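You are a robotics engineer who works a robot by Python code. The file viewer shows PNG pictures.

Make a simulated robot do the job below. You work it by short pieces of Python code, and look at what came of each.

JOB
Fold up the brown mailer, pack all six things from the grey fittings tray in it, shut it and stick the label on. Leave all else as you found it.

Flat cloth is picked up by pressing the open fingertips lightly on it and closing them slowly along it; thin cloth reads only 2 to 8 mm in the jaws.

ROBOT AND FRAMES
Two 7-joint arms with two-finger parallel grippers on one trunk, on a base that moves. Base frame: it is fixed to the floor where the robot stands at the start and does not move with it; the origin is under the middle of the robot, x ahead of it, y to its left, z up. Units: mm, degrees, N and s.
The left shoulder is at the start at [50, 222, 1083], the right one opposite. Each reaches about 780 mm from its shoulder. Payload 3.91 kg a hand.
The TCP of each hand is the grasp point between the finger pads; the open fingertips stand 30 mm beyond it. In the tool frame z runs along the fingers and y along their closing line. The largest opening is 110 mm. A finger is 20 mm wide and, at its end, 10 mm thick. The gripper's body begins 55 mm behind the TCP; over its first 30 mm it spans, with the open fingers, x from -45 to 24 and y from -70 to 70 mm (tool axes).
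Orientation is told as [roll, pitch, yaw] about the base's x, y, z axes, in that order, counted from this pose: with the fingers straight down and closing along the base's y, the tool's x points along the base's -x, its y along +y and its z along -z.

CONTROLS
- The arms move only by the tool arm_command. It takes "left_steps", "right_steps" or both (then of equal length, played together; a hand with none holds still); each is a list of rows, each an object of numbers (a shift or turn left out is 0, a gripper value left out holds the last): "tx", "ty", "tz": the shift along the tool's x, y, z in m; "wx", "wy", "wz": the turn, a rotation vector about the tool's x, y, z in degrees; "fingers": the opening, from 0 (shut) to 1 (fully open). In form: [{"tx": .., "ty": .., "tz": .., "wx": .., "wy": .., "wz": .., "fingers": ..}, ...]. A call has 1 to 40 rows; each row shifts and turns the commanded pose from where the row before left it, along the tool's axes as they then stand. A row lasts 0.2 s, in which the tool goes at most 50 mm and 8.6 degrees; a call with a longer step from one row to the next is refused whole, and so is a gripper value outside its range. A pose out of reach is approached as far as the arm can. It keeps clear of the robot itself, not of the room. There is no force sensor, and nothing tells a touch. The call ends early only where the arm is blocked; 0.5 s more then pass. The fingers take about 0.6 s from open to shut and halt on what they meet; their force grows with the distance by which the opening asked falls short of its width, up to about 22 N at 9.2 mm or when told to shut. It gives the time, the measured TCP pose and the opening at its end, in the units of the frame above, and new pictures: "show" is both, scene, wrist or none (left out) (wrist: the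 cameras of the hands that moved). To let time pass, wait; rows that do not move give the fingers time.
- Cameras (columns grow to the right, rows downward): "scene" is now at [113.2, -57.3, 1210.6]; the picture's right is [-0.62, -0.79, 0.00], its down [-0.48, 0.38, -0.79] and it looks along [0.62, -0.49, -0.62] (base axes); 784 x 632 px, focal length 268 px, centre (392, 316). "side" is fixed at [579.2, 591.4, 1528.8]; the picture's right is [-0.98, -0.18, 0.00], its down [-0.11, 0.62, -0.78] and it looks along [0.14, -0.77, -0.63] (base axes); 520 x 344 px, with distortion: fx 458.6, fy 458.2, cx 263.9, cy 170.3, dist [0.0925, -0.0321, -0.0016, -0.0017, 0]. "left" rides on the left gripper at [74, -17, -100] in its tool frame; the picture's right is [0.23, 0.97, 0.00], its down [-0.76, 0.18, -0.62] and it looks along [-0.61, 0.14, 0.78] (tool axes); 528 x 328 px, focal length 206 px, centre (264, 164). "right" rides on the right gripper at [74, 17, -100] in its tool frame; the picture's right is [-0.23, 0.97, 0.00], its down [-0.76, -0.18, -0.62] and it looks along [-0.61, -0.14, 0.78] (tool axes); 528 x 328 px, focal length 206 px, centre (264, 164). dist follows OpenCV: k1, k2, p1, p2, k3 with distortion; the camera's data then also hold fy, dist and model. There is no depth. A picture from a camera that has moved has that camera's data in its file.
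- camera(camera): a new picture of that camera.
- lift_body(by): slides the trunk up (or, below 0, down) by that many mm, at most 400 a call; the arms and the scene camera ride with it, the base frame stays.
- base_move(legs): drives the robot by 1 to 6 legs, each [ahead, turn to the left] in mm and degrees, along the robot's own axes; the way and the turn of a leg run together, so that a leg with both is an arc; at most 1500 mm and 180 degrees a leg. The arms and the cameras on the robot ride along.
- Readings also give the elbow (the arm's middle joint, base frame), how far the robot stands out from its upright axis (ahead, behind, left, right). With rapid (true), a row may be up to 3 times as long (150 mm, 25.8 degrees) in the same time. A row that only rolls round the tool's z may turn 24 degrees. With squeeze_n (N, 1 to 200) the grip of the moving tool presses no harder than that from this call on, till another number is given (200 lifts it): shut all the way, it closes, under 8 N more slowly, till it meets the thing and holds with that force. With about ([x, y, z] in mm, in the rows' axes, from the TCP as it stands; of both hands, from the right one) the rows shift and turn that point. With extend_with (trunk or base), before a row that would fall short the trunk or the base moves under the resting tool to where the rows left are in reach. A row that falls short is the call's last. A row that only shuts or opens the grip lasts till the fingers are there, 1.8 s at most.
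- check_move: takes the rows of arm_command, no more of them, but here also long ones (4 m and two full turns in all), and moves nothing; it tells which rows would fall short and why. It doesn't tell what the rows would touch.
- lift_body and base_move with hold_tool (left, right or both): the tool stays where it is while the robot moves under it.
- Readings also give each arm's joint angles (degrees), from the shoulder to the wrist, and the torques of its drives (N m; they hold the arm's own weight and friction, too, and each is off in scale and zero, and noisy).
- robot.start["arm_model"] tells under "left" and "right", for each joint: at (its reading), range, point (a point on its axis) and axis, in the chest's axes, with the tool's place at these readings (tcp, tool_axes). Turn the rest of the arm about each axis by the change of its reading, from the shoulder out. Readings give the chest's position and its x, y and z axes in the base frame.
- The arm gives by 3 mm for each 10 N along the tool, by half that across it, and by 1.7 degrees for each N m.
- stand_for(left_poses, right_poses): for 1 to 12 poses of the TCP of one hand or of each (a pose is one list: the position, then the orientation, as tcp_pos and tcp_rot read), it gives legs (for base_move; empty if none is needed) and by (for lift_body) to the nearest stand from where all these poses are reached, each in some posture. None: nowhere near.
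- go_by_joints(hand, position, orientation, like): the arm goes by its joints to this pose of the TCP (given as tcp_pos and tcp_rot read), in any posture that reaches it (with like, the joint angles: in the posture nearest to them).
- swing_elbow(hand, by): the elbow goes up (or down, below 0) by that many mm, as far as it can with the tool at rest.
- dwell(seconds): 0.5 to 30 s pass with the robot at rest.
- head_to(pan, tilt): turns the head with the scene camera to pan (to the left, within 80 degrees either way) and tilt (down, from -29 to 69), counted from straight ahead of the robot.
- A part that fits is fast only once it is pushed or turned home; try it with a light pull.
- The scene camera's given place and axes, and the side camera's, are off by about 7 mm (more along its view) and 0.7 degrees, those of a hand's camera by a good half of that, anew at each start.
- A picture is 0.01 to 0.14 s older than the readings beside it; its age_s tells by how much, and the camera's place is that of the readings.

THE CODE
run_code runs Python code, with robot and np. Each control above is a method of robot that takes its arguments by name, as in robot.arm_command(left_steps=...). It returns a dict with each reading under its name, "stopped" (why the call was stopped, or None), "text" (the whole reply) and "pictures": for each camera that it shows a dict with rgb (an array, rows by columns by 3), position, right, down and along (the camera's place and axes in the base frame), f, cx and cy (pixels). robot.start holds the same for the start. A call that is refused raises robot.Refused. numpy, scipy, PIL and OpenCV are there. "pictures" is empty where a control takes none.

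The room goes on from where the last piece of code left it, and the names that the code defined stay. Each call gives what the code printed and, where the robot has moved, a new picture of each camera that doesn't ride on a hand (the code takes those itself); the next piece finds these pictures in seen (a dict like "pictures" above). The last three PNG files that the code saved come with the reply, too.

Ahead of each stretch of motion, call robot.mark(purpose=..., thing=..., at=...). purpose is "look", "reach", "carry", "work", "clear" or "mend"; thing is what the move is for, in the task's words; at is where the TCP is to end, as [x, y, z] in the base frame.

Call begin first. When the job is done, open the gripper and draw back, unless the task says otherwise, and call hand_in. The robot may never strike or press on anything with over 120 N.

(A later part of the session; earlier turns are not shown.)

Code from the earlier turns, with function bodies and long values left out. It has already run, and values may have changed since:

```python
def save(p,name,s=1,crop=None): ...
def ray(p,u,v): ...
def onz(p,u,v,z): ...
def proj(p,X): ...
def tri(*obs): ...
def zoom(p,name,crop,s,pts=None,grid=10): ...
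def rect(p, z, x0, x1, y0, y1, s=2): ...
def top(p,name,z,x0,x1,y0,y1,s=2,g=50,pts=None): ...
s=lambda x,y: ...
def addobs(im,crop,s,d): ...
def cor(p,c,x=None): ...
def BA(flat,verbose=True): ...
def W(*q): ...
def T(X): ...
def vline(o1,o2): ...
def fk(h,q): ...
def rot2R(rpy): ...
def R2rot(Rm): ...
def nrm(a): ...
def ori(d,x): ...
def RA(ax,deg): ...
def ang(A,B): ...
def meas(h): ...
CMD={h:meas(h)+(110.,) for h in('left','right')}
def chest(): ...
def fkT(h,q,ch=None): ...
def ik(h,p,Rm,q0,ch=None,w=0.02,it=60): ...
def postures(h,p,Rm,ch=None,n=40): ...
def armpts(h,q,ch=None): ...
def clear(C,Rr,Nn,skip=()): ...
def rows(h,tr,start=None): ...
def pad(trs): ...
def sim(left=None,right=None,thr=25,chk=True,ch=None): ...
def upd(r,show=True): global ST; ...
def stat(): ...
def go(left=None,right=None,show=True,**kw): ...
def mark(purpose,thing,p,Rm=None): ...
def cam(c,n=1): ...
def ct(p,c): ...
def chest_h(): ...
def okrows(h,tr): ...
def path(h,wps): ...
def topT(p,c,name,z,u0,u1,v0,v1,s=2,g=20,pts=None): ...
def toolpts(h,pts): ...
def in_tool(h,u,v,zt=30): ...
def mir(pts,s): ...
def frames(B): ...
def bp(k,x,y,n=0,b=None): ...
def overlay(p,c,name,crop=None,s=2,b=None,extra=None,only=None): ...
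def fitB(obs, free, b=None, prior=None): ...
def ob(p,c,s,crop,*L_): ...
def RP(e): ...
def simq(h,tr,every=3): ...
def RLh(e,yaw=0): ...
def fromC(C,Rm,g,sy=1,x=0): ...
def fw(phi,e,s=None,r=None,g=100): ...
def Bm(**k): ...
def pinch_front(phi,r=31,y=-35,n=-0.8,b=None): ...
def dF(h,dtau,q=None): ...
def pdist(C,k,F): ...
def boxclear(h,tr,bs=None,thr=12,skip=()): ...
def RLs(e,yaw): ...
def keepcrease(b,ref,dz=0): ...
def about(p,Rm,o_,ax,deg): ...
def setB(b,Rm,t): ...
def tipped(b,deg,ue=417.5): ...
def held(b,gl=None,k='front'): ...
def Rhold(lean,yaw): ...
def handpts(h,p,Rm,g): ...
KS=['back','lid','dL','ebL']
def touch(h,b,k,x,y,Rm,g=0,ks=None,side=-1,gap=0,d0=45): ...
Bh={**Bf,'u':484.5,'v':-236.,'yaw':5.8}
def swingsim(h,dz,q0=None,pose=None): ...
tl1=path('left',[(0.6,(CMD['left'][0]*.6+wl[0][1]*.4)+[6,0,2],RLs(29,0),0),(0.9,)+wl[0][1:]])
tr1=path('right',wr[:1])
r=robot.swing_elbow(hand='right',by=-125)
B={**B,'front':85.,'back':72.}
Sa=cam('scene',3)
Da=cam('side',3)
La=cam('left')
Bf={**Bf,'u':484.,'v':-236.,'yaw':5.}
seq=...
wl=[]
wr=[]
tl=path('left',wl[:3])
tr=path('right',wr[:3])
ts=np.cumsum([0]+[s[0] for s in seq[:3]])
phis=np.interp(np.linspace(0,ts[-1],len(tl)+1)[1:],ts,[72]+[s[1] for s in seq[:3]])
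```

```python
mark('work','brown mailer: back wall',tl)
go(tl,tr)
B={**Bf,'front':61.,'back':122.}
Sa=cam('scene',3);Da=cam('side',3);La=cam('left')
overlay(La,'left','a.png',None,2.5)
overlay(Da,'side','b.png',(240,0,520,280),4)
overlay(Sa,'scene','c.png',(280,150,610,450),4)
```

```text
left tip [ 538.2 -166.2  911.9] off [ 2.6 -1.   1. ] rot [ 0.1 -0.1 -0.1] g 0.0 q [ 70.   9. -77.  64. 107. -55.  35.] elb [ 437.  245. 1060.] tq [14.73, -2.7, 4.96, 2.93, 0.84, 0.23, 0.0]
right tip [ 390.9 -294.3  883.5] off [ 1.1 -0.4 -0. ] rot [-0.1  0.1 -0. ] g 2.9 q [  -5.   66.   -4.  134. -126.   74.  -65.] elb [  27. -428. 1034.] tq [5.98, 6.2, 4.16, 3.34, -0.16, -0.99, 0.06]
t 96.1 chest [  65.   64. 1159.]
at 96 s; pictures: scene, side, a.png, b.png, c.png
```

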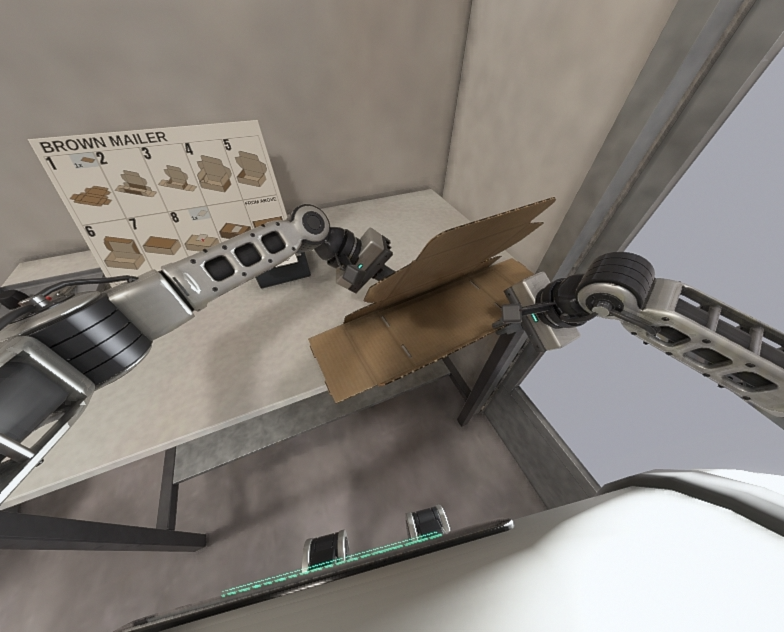

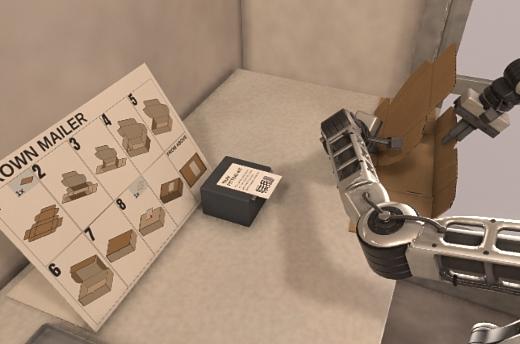

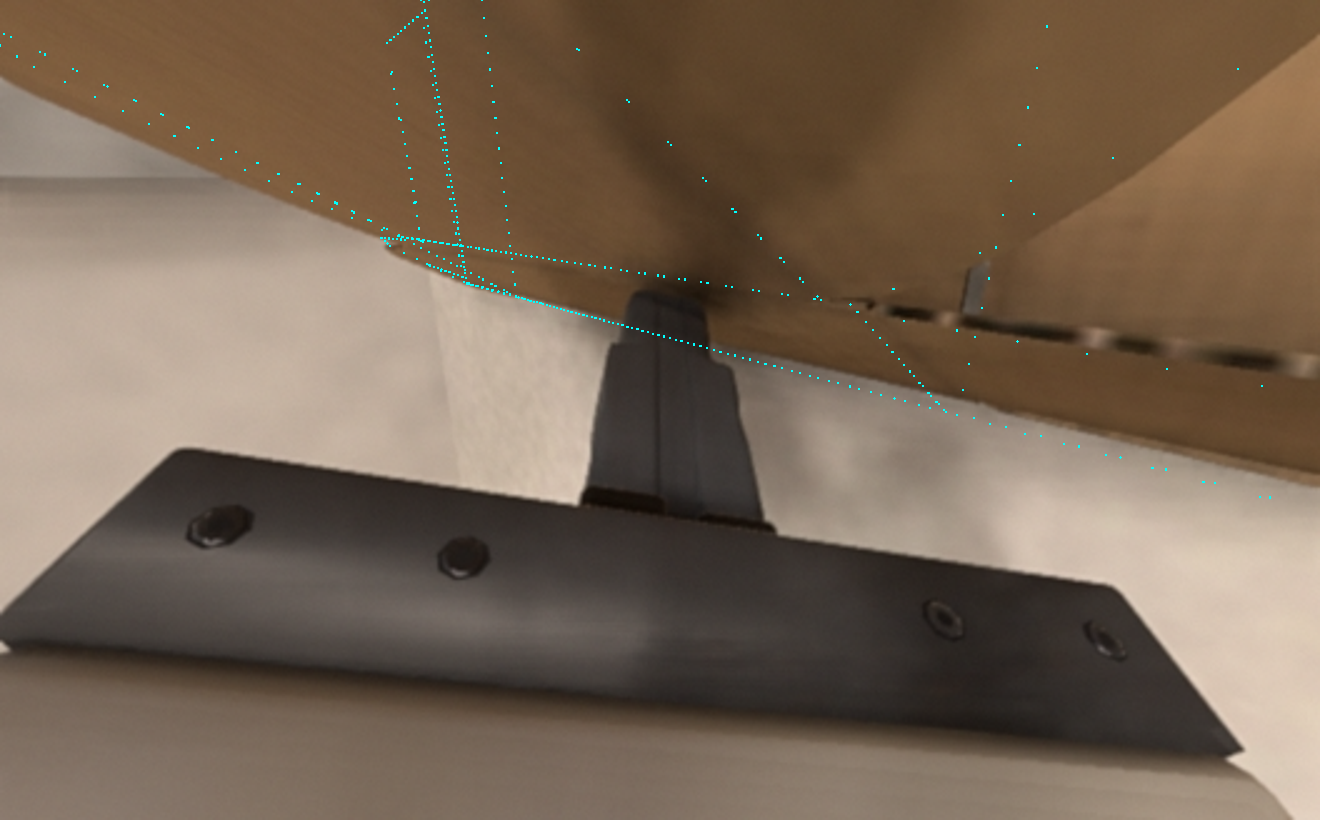

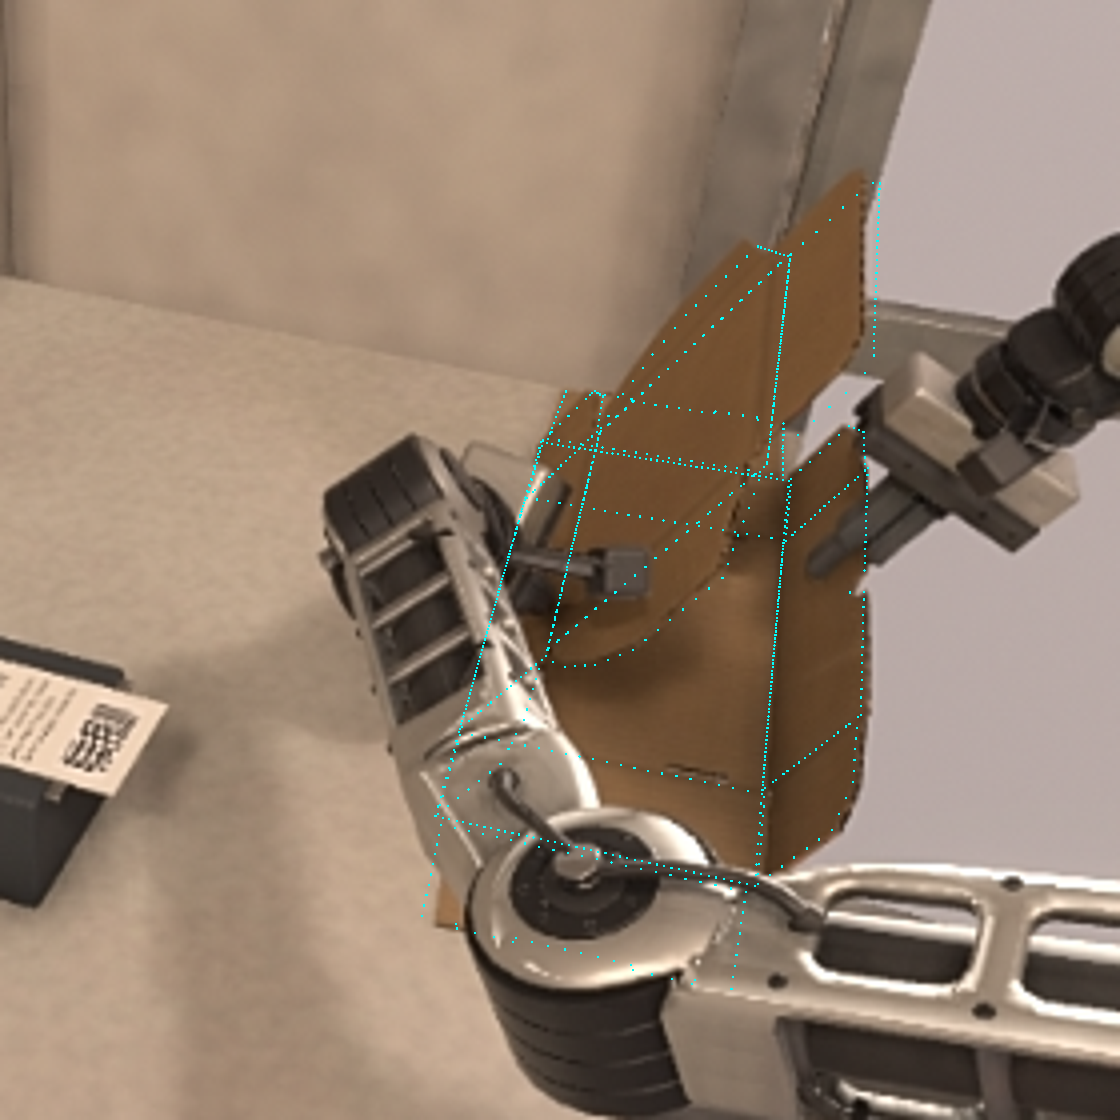

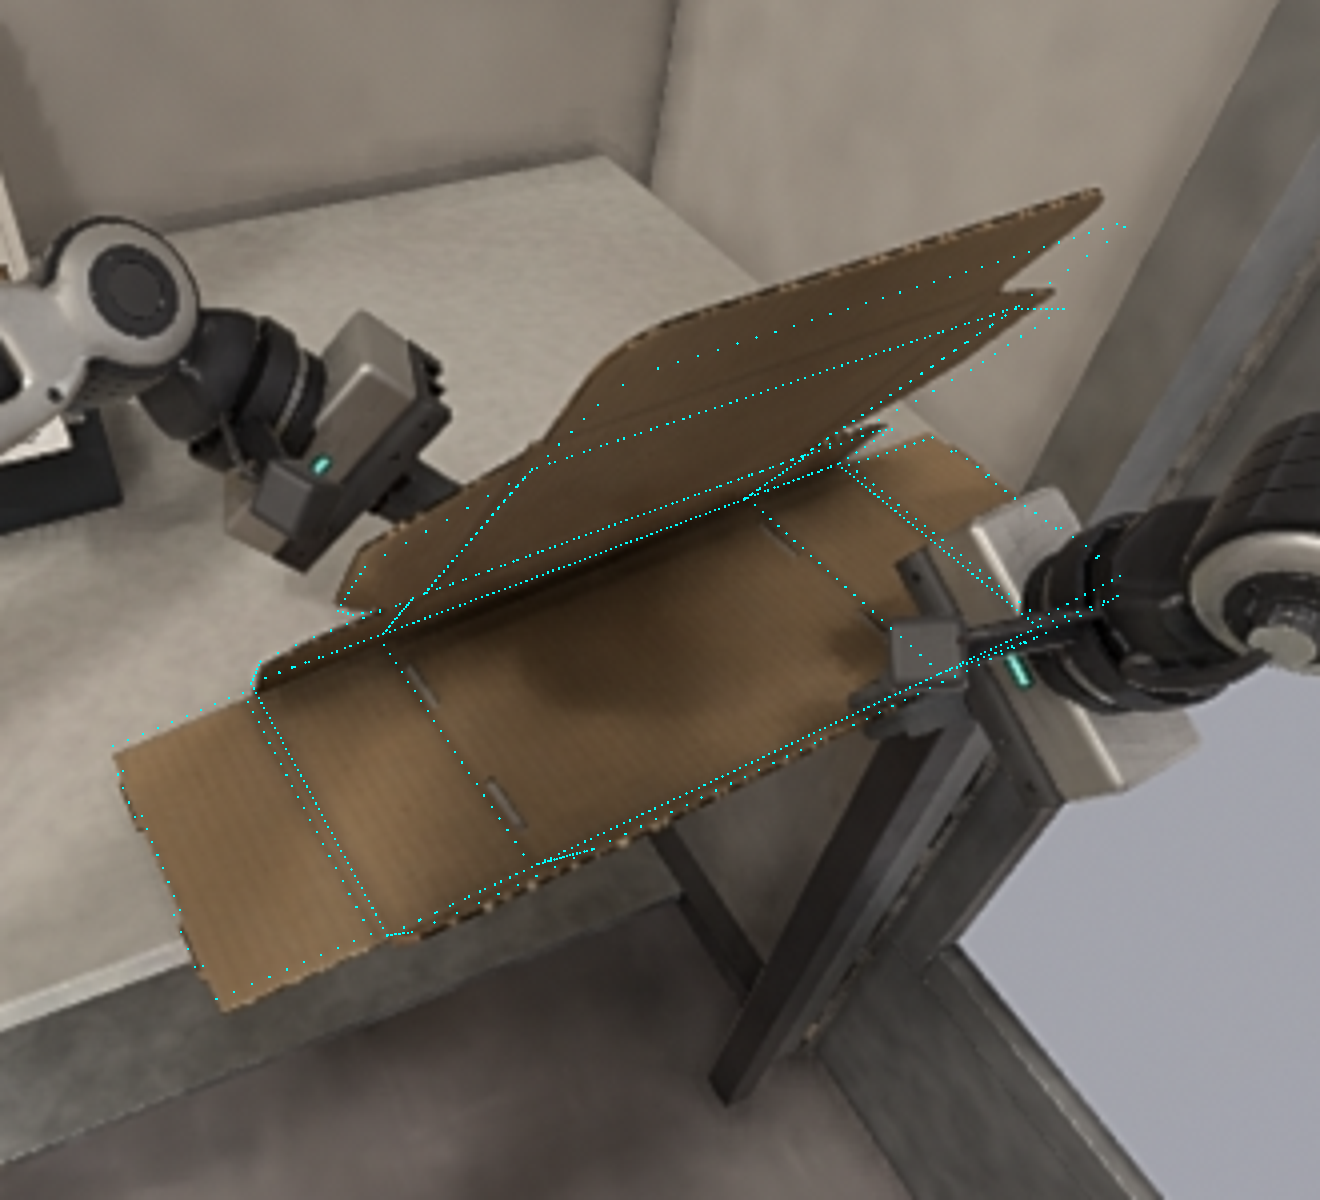

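```python
Bf={**Bf,'u':483.5,'v':-236.,'yaw':6.1}
wl=[];wr=[]
for dt,phi,fe,k,x,y,e,yw in seq[3:]:
    b={**Bf,'back':phi,'front':fe};Rm=RLs(e,yw);p,i=touch('left',b,k,x,y,Rm,0,KS);wl.append((dt*1.2,p,Rm,0));wr.append((dt*1.2,*held({**Bh,'front':fe}),0))
tl=path('left',wl);tr=path('right',wr);simq('right',tr)
ck=robot.check_move(left_steps=rows('left',tl),right_steps=rows('right',tr))['text'];print(ck)
if 'every row' in ck:
    mark('work','brown mailer: back wall',tl)
    go(tl,tr)
    B={**Bf,'front':20.,'back':166.,'lid':-8.}
    Sa=cam('scene',3);Da=cam('side',3);La=cam('left');Ra=cam('right')
    overlay(La,'left','a.png',None,2.5)
    overlay(Ra,'right','b.png',None,2.5)
    overlay(Sa,'scene','c.png',(280,200,630,480),4)
```

```text
0 [ 389. -294.  883.] [ -10.   66.   -1.  134. -128.   70.  -65.] elb [  16. -429. 1035.] 0.0
3 [ 382. -295.  877.] [ -33.   58.   14.  138. -138.   52.  -70.] elb [ -46. -399. 1019.] 0.0
6 [ 378. -295.  872.] [ -43.   48.   17.  136. -144.   34.  -78.] elb [ -89. -362. 1004.] 0.0
9 [ 375. -295.  866.] [ -47.   44.   15.  132. -146.   17.  -84.] elb [-110. -341. 1000.] 0.0
11 [ 374. -295.  864.] [ -48.   43.   13.  130. -146.   11.  -85.] elb [-113. -337. 1000.] 0.0
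every row is in reach
left tip [ 514.9 -204.6  890.5] off [11.7 11.2 18.1] rot [ 0.3 -1.1  0.4] g 0.0 q [ 81.  -5. -91.  59.  90. -59.  70.] elb [ 435.  168. 1110.] tq [-1.75, -14.62, -2.61, 7.53, 2.49, 1.47, 0.23]
right tip [ 369.4 -297.7  865.7] off [-4.9 -2.3  1.5] rot [-0.2  0.7 -0.5] g 2.9 q [ -48.   40.   16.  130. -136.   13.  -96.] elb [-118. -322.  994.] tq [3.0, 4.69, 0.1, 8.68, 0.2, -1.51, -0.26]
t 98.9 chest [  63.   67. 1159.]
at 103 s; pictures: scene, side, a.png, b.png, c.png
```

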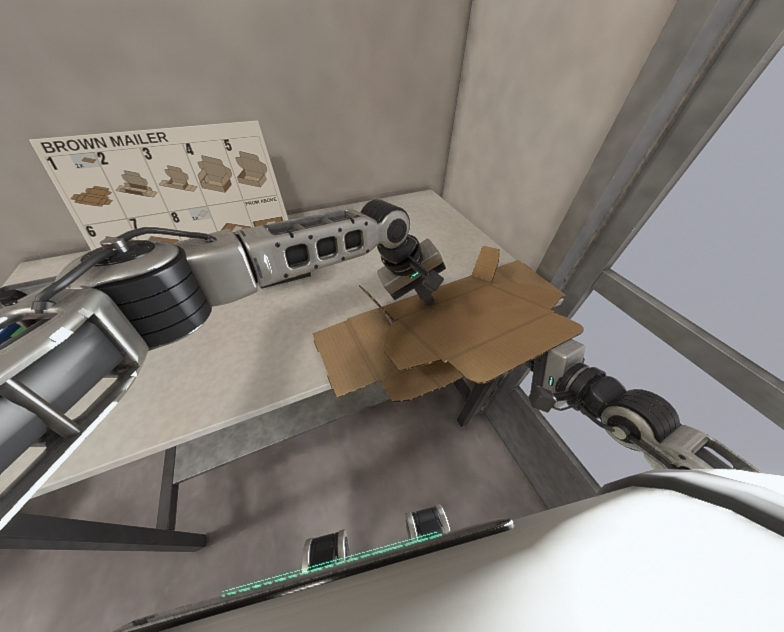

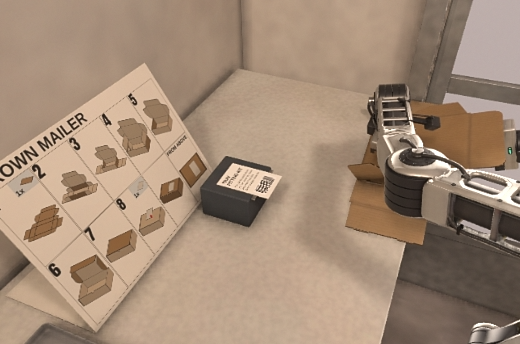

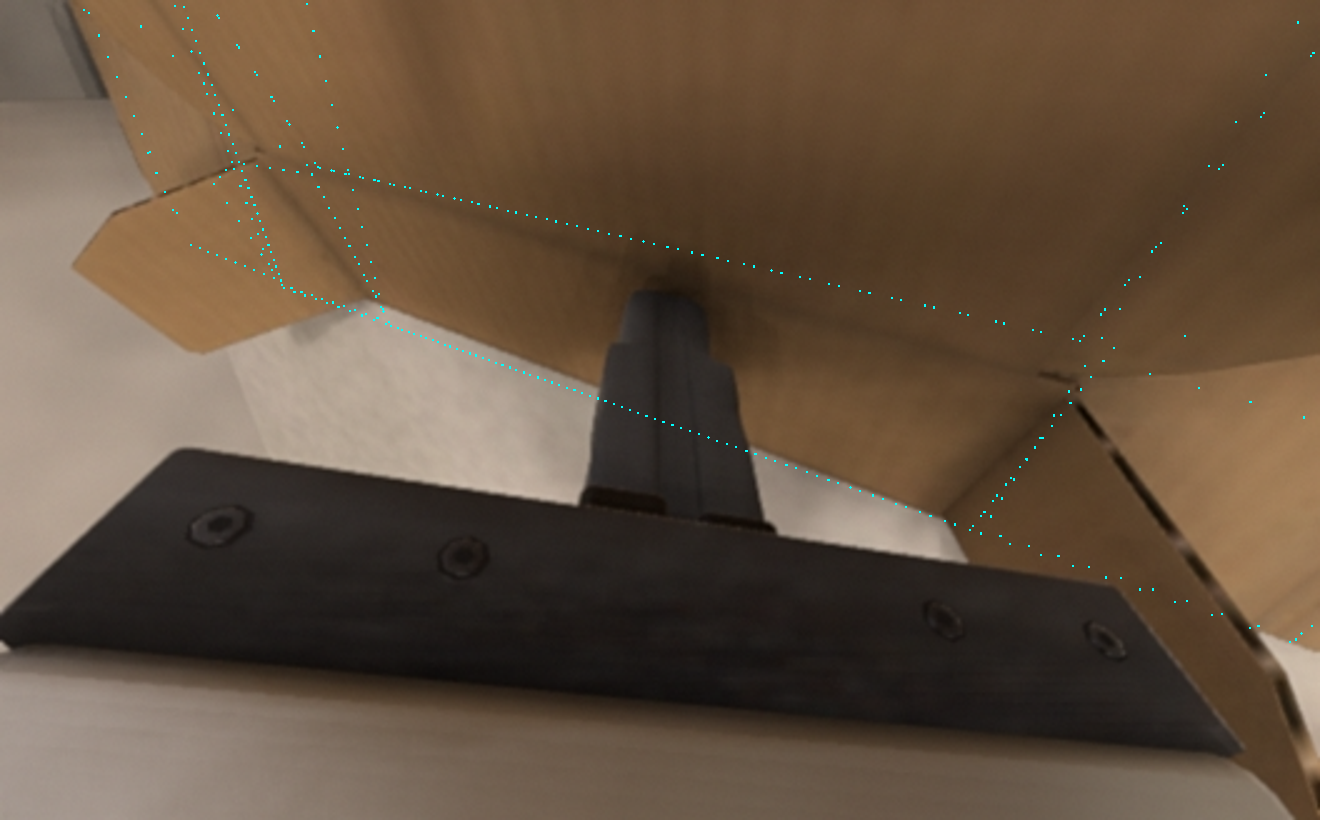

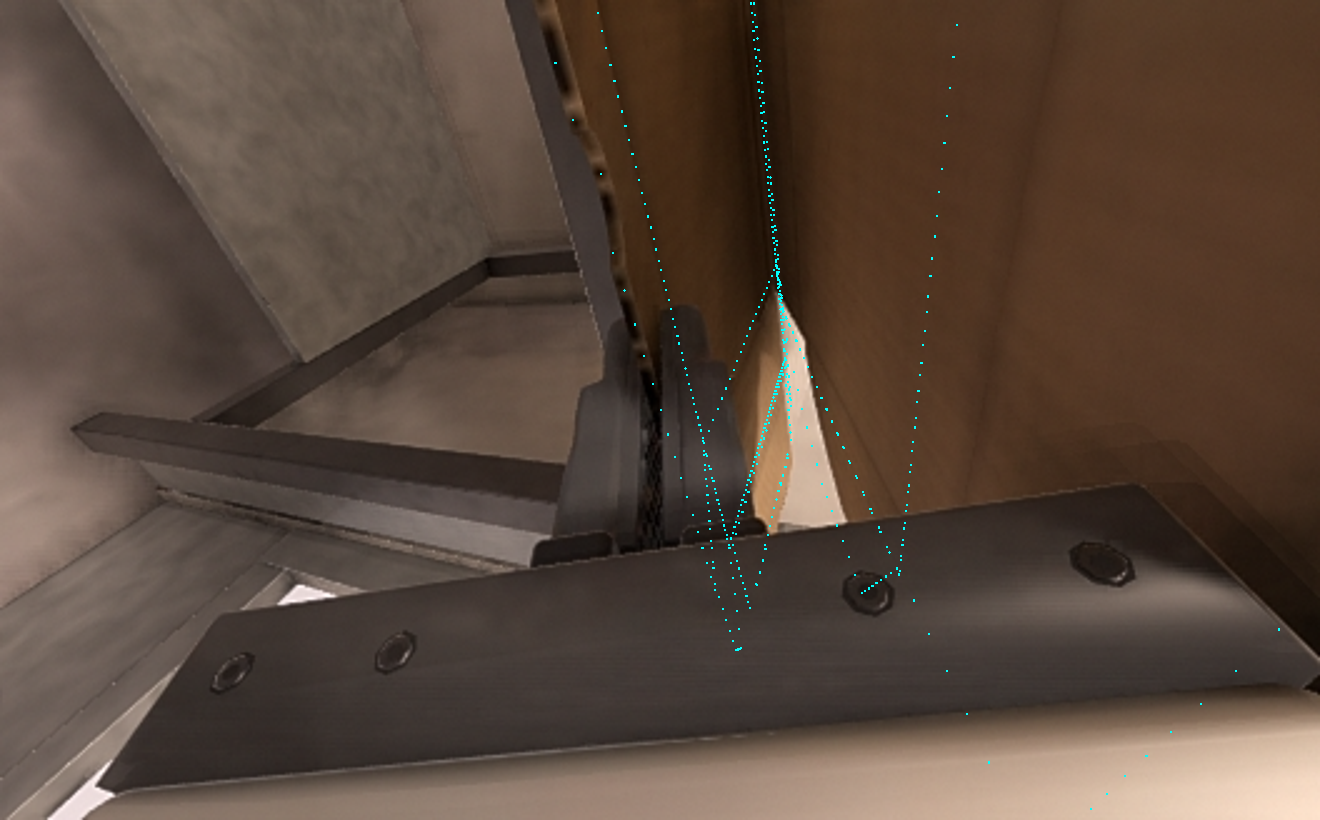

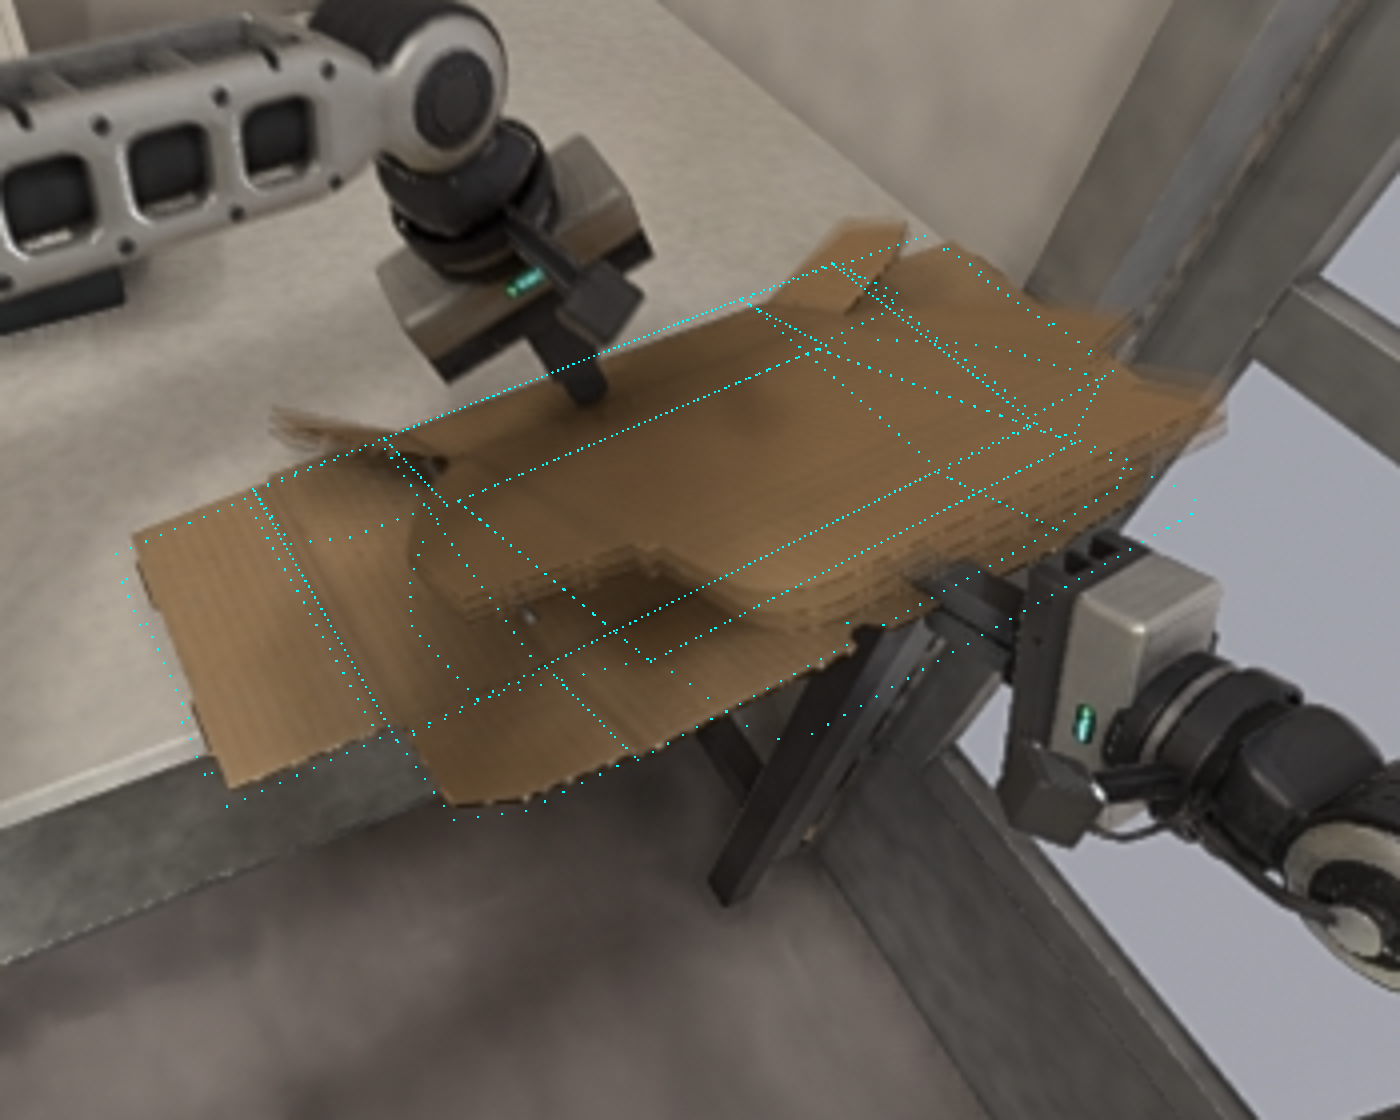

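```python
seq2=[(0.6,140,26,'back',144,32,54,-8),(0.8,120,50,'back',144,64,40,-16),(0.7,100,66,'back',144,92,31,-18)]
wl=[];wr=[]
for dt,phi,fe,k,x,y,e,yw in seq2:
    b={**Bf,'back':phi,'front':fe};Rm=RLs(e,yw);p,i=touch('left',b,k,x,y,Rm,0,['back','lid']);wl.append((dt,p,Rm,0));wr.append((dt,*held({**Bh,'front':fe}),0))
tl=path('left',wl[:2]);tr=path('right',wr[:2])
mark('mend','brown mailer: back wall',tl)
go(tl,tr)
B={**Bf,'front':50.,'back':120.}
Sa=cam('scene',1);Da=cam('side',1);La=cam('left')
overlay(La,'left','a.png',None,2.5)
overlay(Da,'side','b.png',(240,0,520,280),4)
overlay(Sa,'scene','c.png',(280,150,610,450),4)
```

```text
left tip [ 535.  -167.1  913.9] off [-1.  -1.1  2.2] rot [-0.2  0.2  0. ] g 0.0 q [ 70.   9. -76.  64. 106. -56.  35.] elb [ 437.  247. 1062.] tq [16.01, -1.35, 4.7, 3.02, 0.65, 0.33, 0.07]
right tip [ 385.1 -293.8  878.3] off [ 0.8  0.6 -1.3] rot [ 0.4 -0.1  0.2] g 2.9 q [ -24.   55.   12.  137. -134.   63.  -74.] elb [ -28. -396.  998.] tq [2.89, 6.27, 3.31, 3.0, -0.51, -0.41, -0.1]
t 106.4 chest [  66.   65. 1159.]
at 106 s; pictures: scene, side, a.png, b.png, c.png
```

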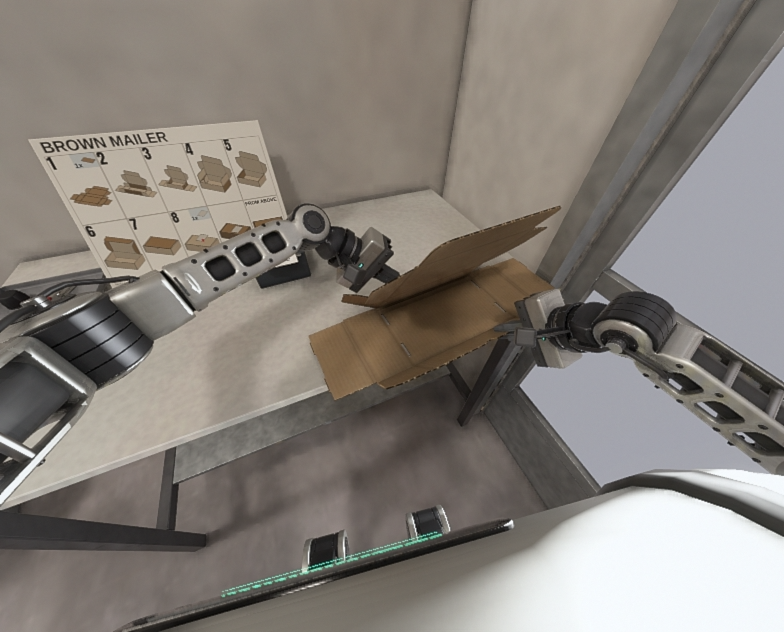

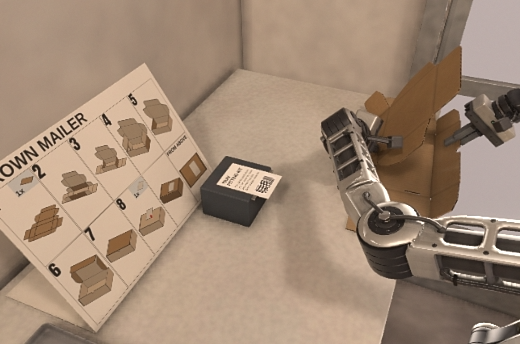

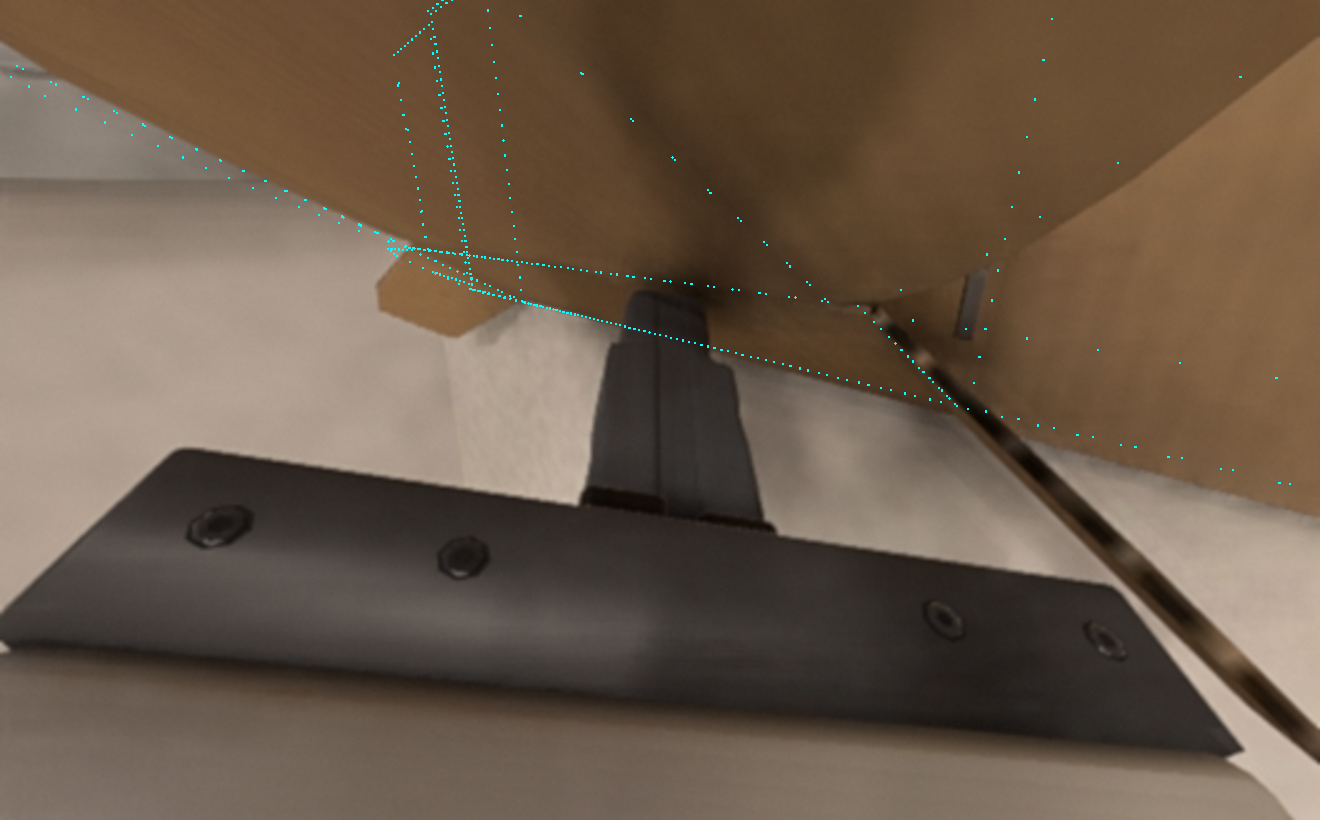

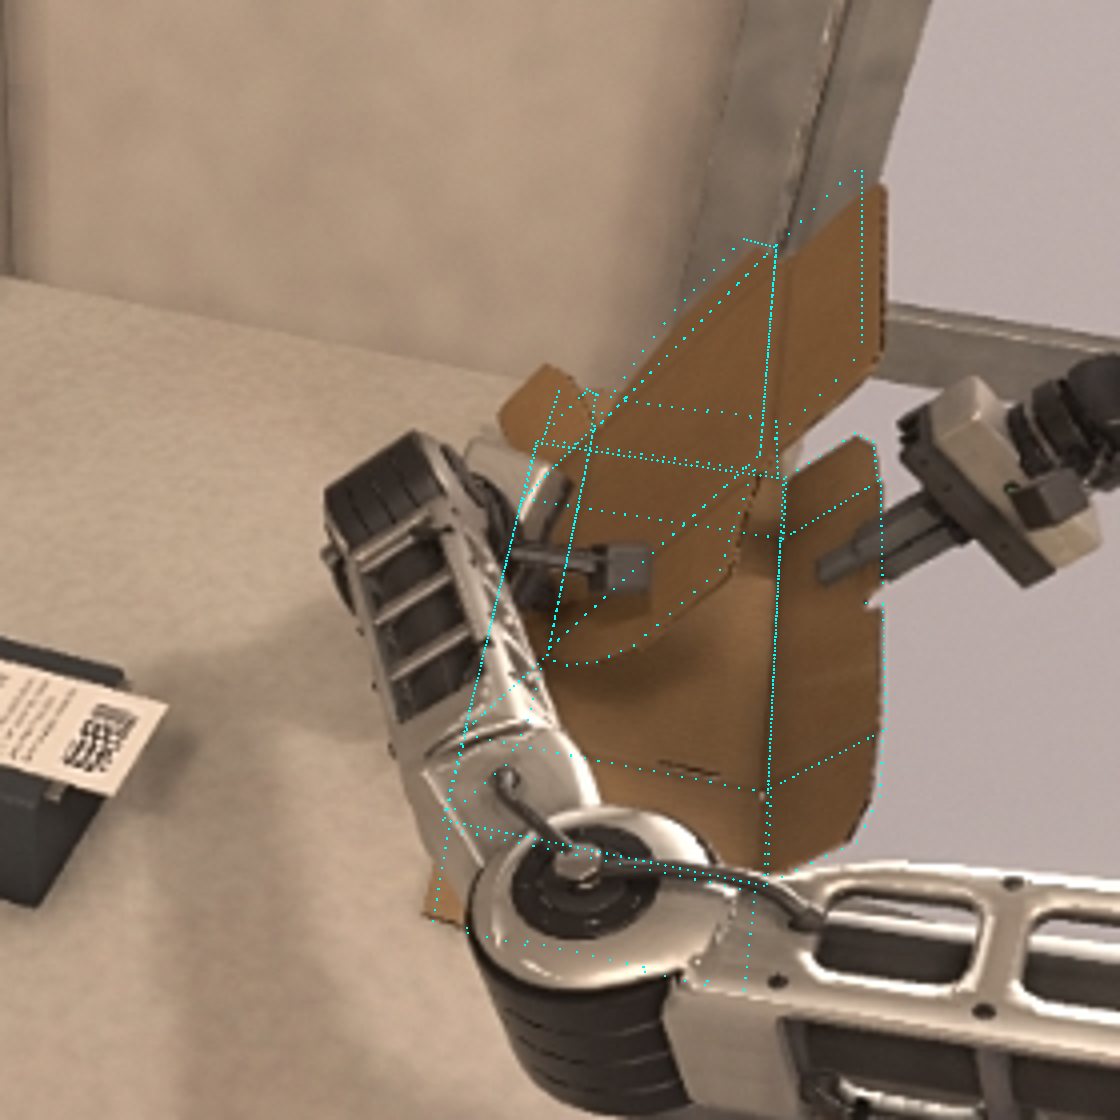

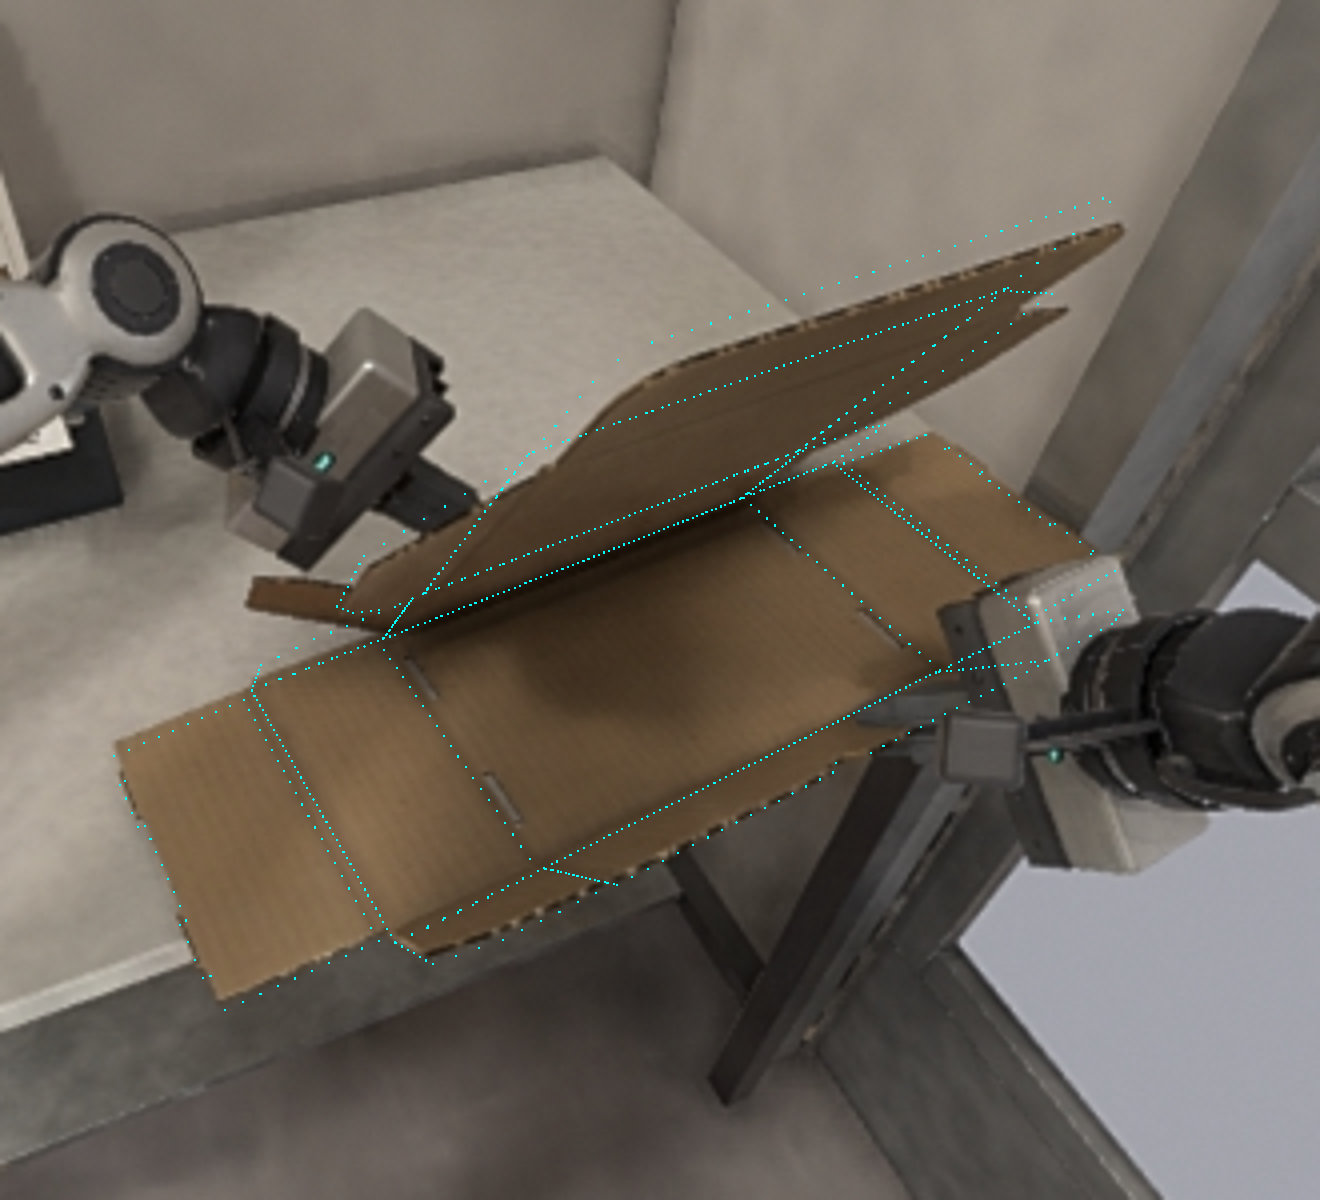

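```python
B.update(ebL=-50.,ebR=-50.,back=121.)
o=ob(Sa,'scene',4,(280,150),(219,999,'inL',-75,278),(114,742,'inL',75,278),(428,953,'efL',-136,202),(1068,310,'dR',284,-180),(253,577,'ebL',136,202),(245,607,'ebL',84,202),(935,432,'inR',75,-278))
o+=ob(Da,'side',4,(240,0),(423,914,'inL',75,278),(854,838,'efL',-136,202),(857,436,'efR',-136,-202),(497,415,'ebR',84,-202),(549,364,'ebR',136,-202),(880,183,'tuck',376,-104))
o+=ob(La,'left',2.5,(0,0),(455,338,'ebR',84,-202),(378,310,'ebR',136,-202),(873,310,'back',153,125))
B=fitB(o,['u','v','yaw','front','back','lid','ebL','ebR'])
Bf={**B,'lid':1.}
wl=[]
for dt,phi,x,y,e,yw in[(0.7,102,145,85,50,-28),(0.7,80,143,112,60,-35)]:
    b={**Bf,'back':phi};Rm=RLs(e,yw);p,i=touch('left',b,'back',x,y,Rm,0,['back','lid']);wl.append((dt,p,Rm,0));print(p,i);boxclear('left',[(p,Rm,0)],{**b,'back':max(phi,90)})
tl=path('left',wl);tr=path('right',[(1.4,*held({**Bh,'front':78}),0)]);sim(tl,tr)
```

```text
{'u': 484.4, 'v': -236.0, 'yaw': 5.2, 'front': 51.0, 'back': 122.6, 'lid': -0.2, 'ebL': -32.3, 'ebR': -30.6} res [0.5 1.5 1.1 1.2 0.3 0.4 1.3 0.7 1.6 0.5 0.4 0.6 0.6 0.5 1.1 3.7]
[ 555.48 -144.14  916.81] (9, 'back')
left vs box {('back', 'finger'): (2.5, 0), ('lid', 'finger'): (3.0, 0), ('dL', 'cam'): (-5.1, 0)}
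[ 580.11 -114.77  910.64] (12, 'back')
left vs box {('lid', 'body'): (2.5, 0), ('dL', 'body'): (2.6, 0), ('dL', 'cam'): (-0.0, 0)}
n 7 near {} hands (np.float64(173.7), 'body', 'cam', 6)
left q [ 81.  -4. -81.  34. 106. -82.  11.] elbow [ 438.  177. 1116.] max step 12 5.3
right q [  23.   55.  -21.  122. -119.  100.  -67.] elbow [ 109. -416. 1006.] max step 6 5.3
every row is in reach
at 106 s; pictures: scene, side
```

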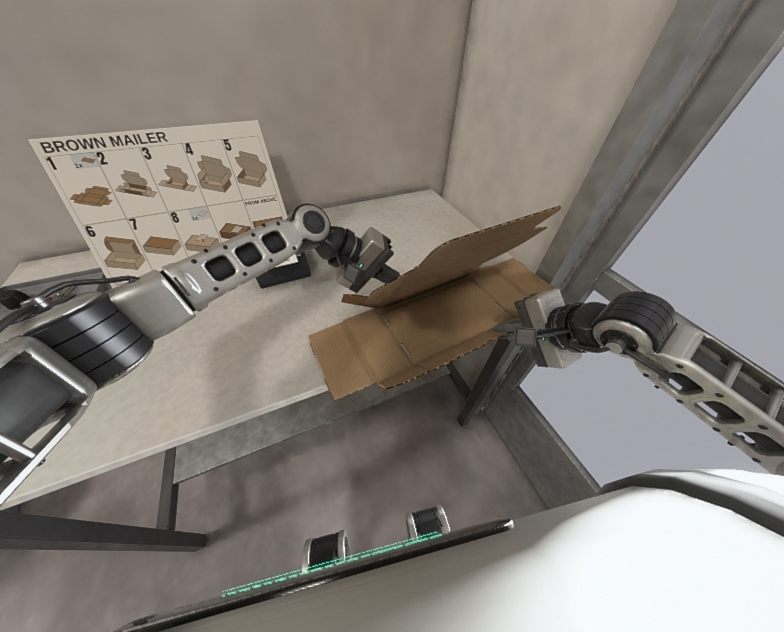

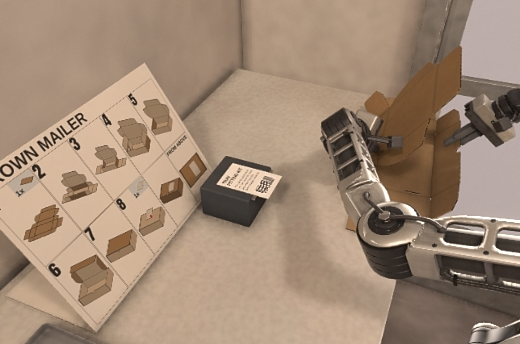

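```python
ps={c:cam(c) for c in ['scene','side','left','right']}
overlay(ps['scene'],'scene','a.png',(280,120,610,420),4)
overlay(ps['side'],'side','b.png',(240,0,520,280),4)
overlay(ps['left'],'left','c.png',None,2.5)
```

```text
at 106 s; pictures: a.png, b.png, c.png
```

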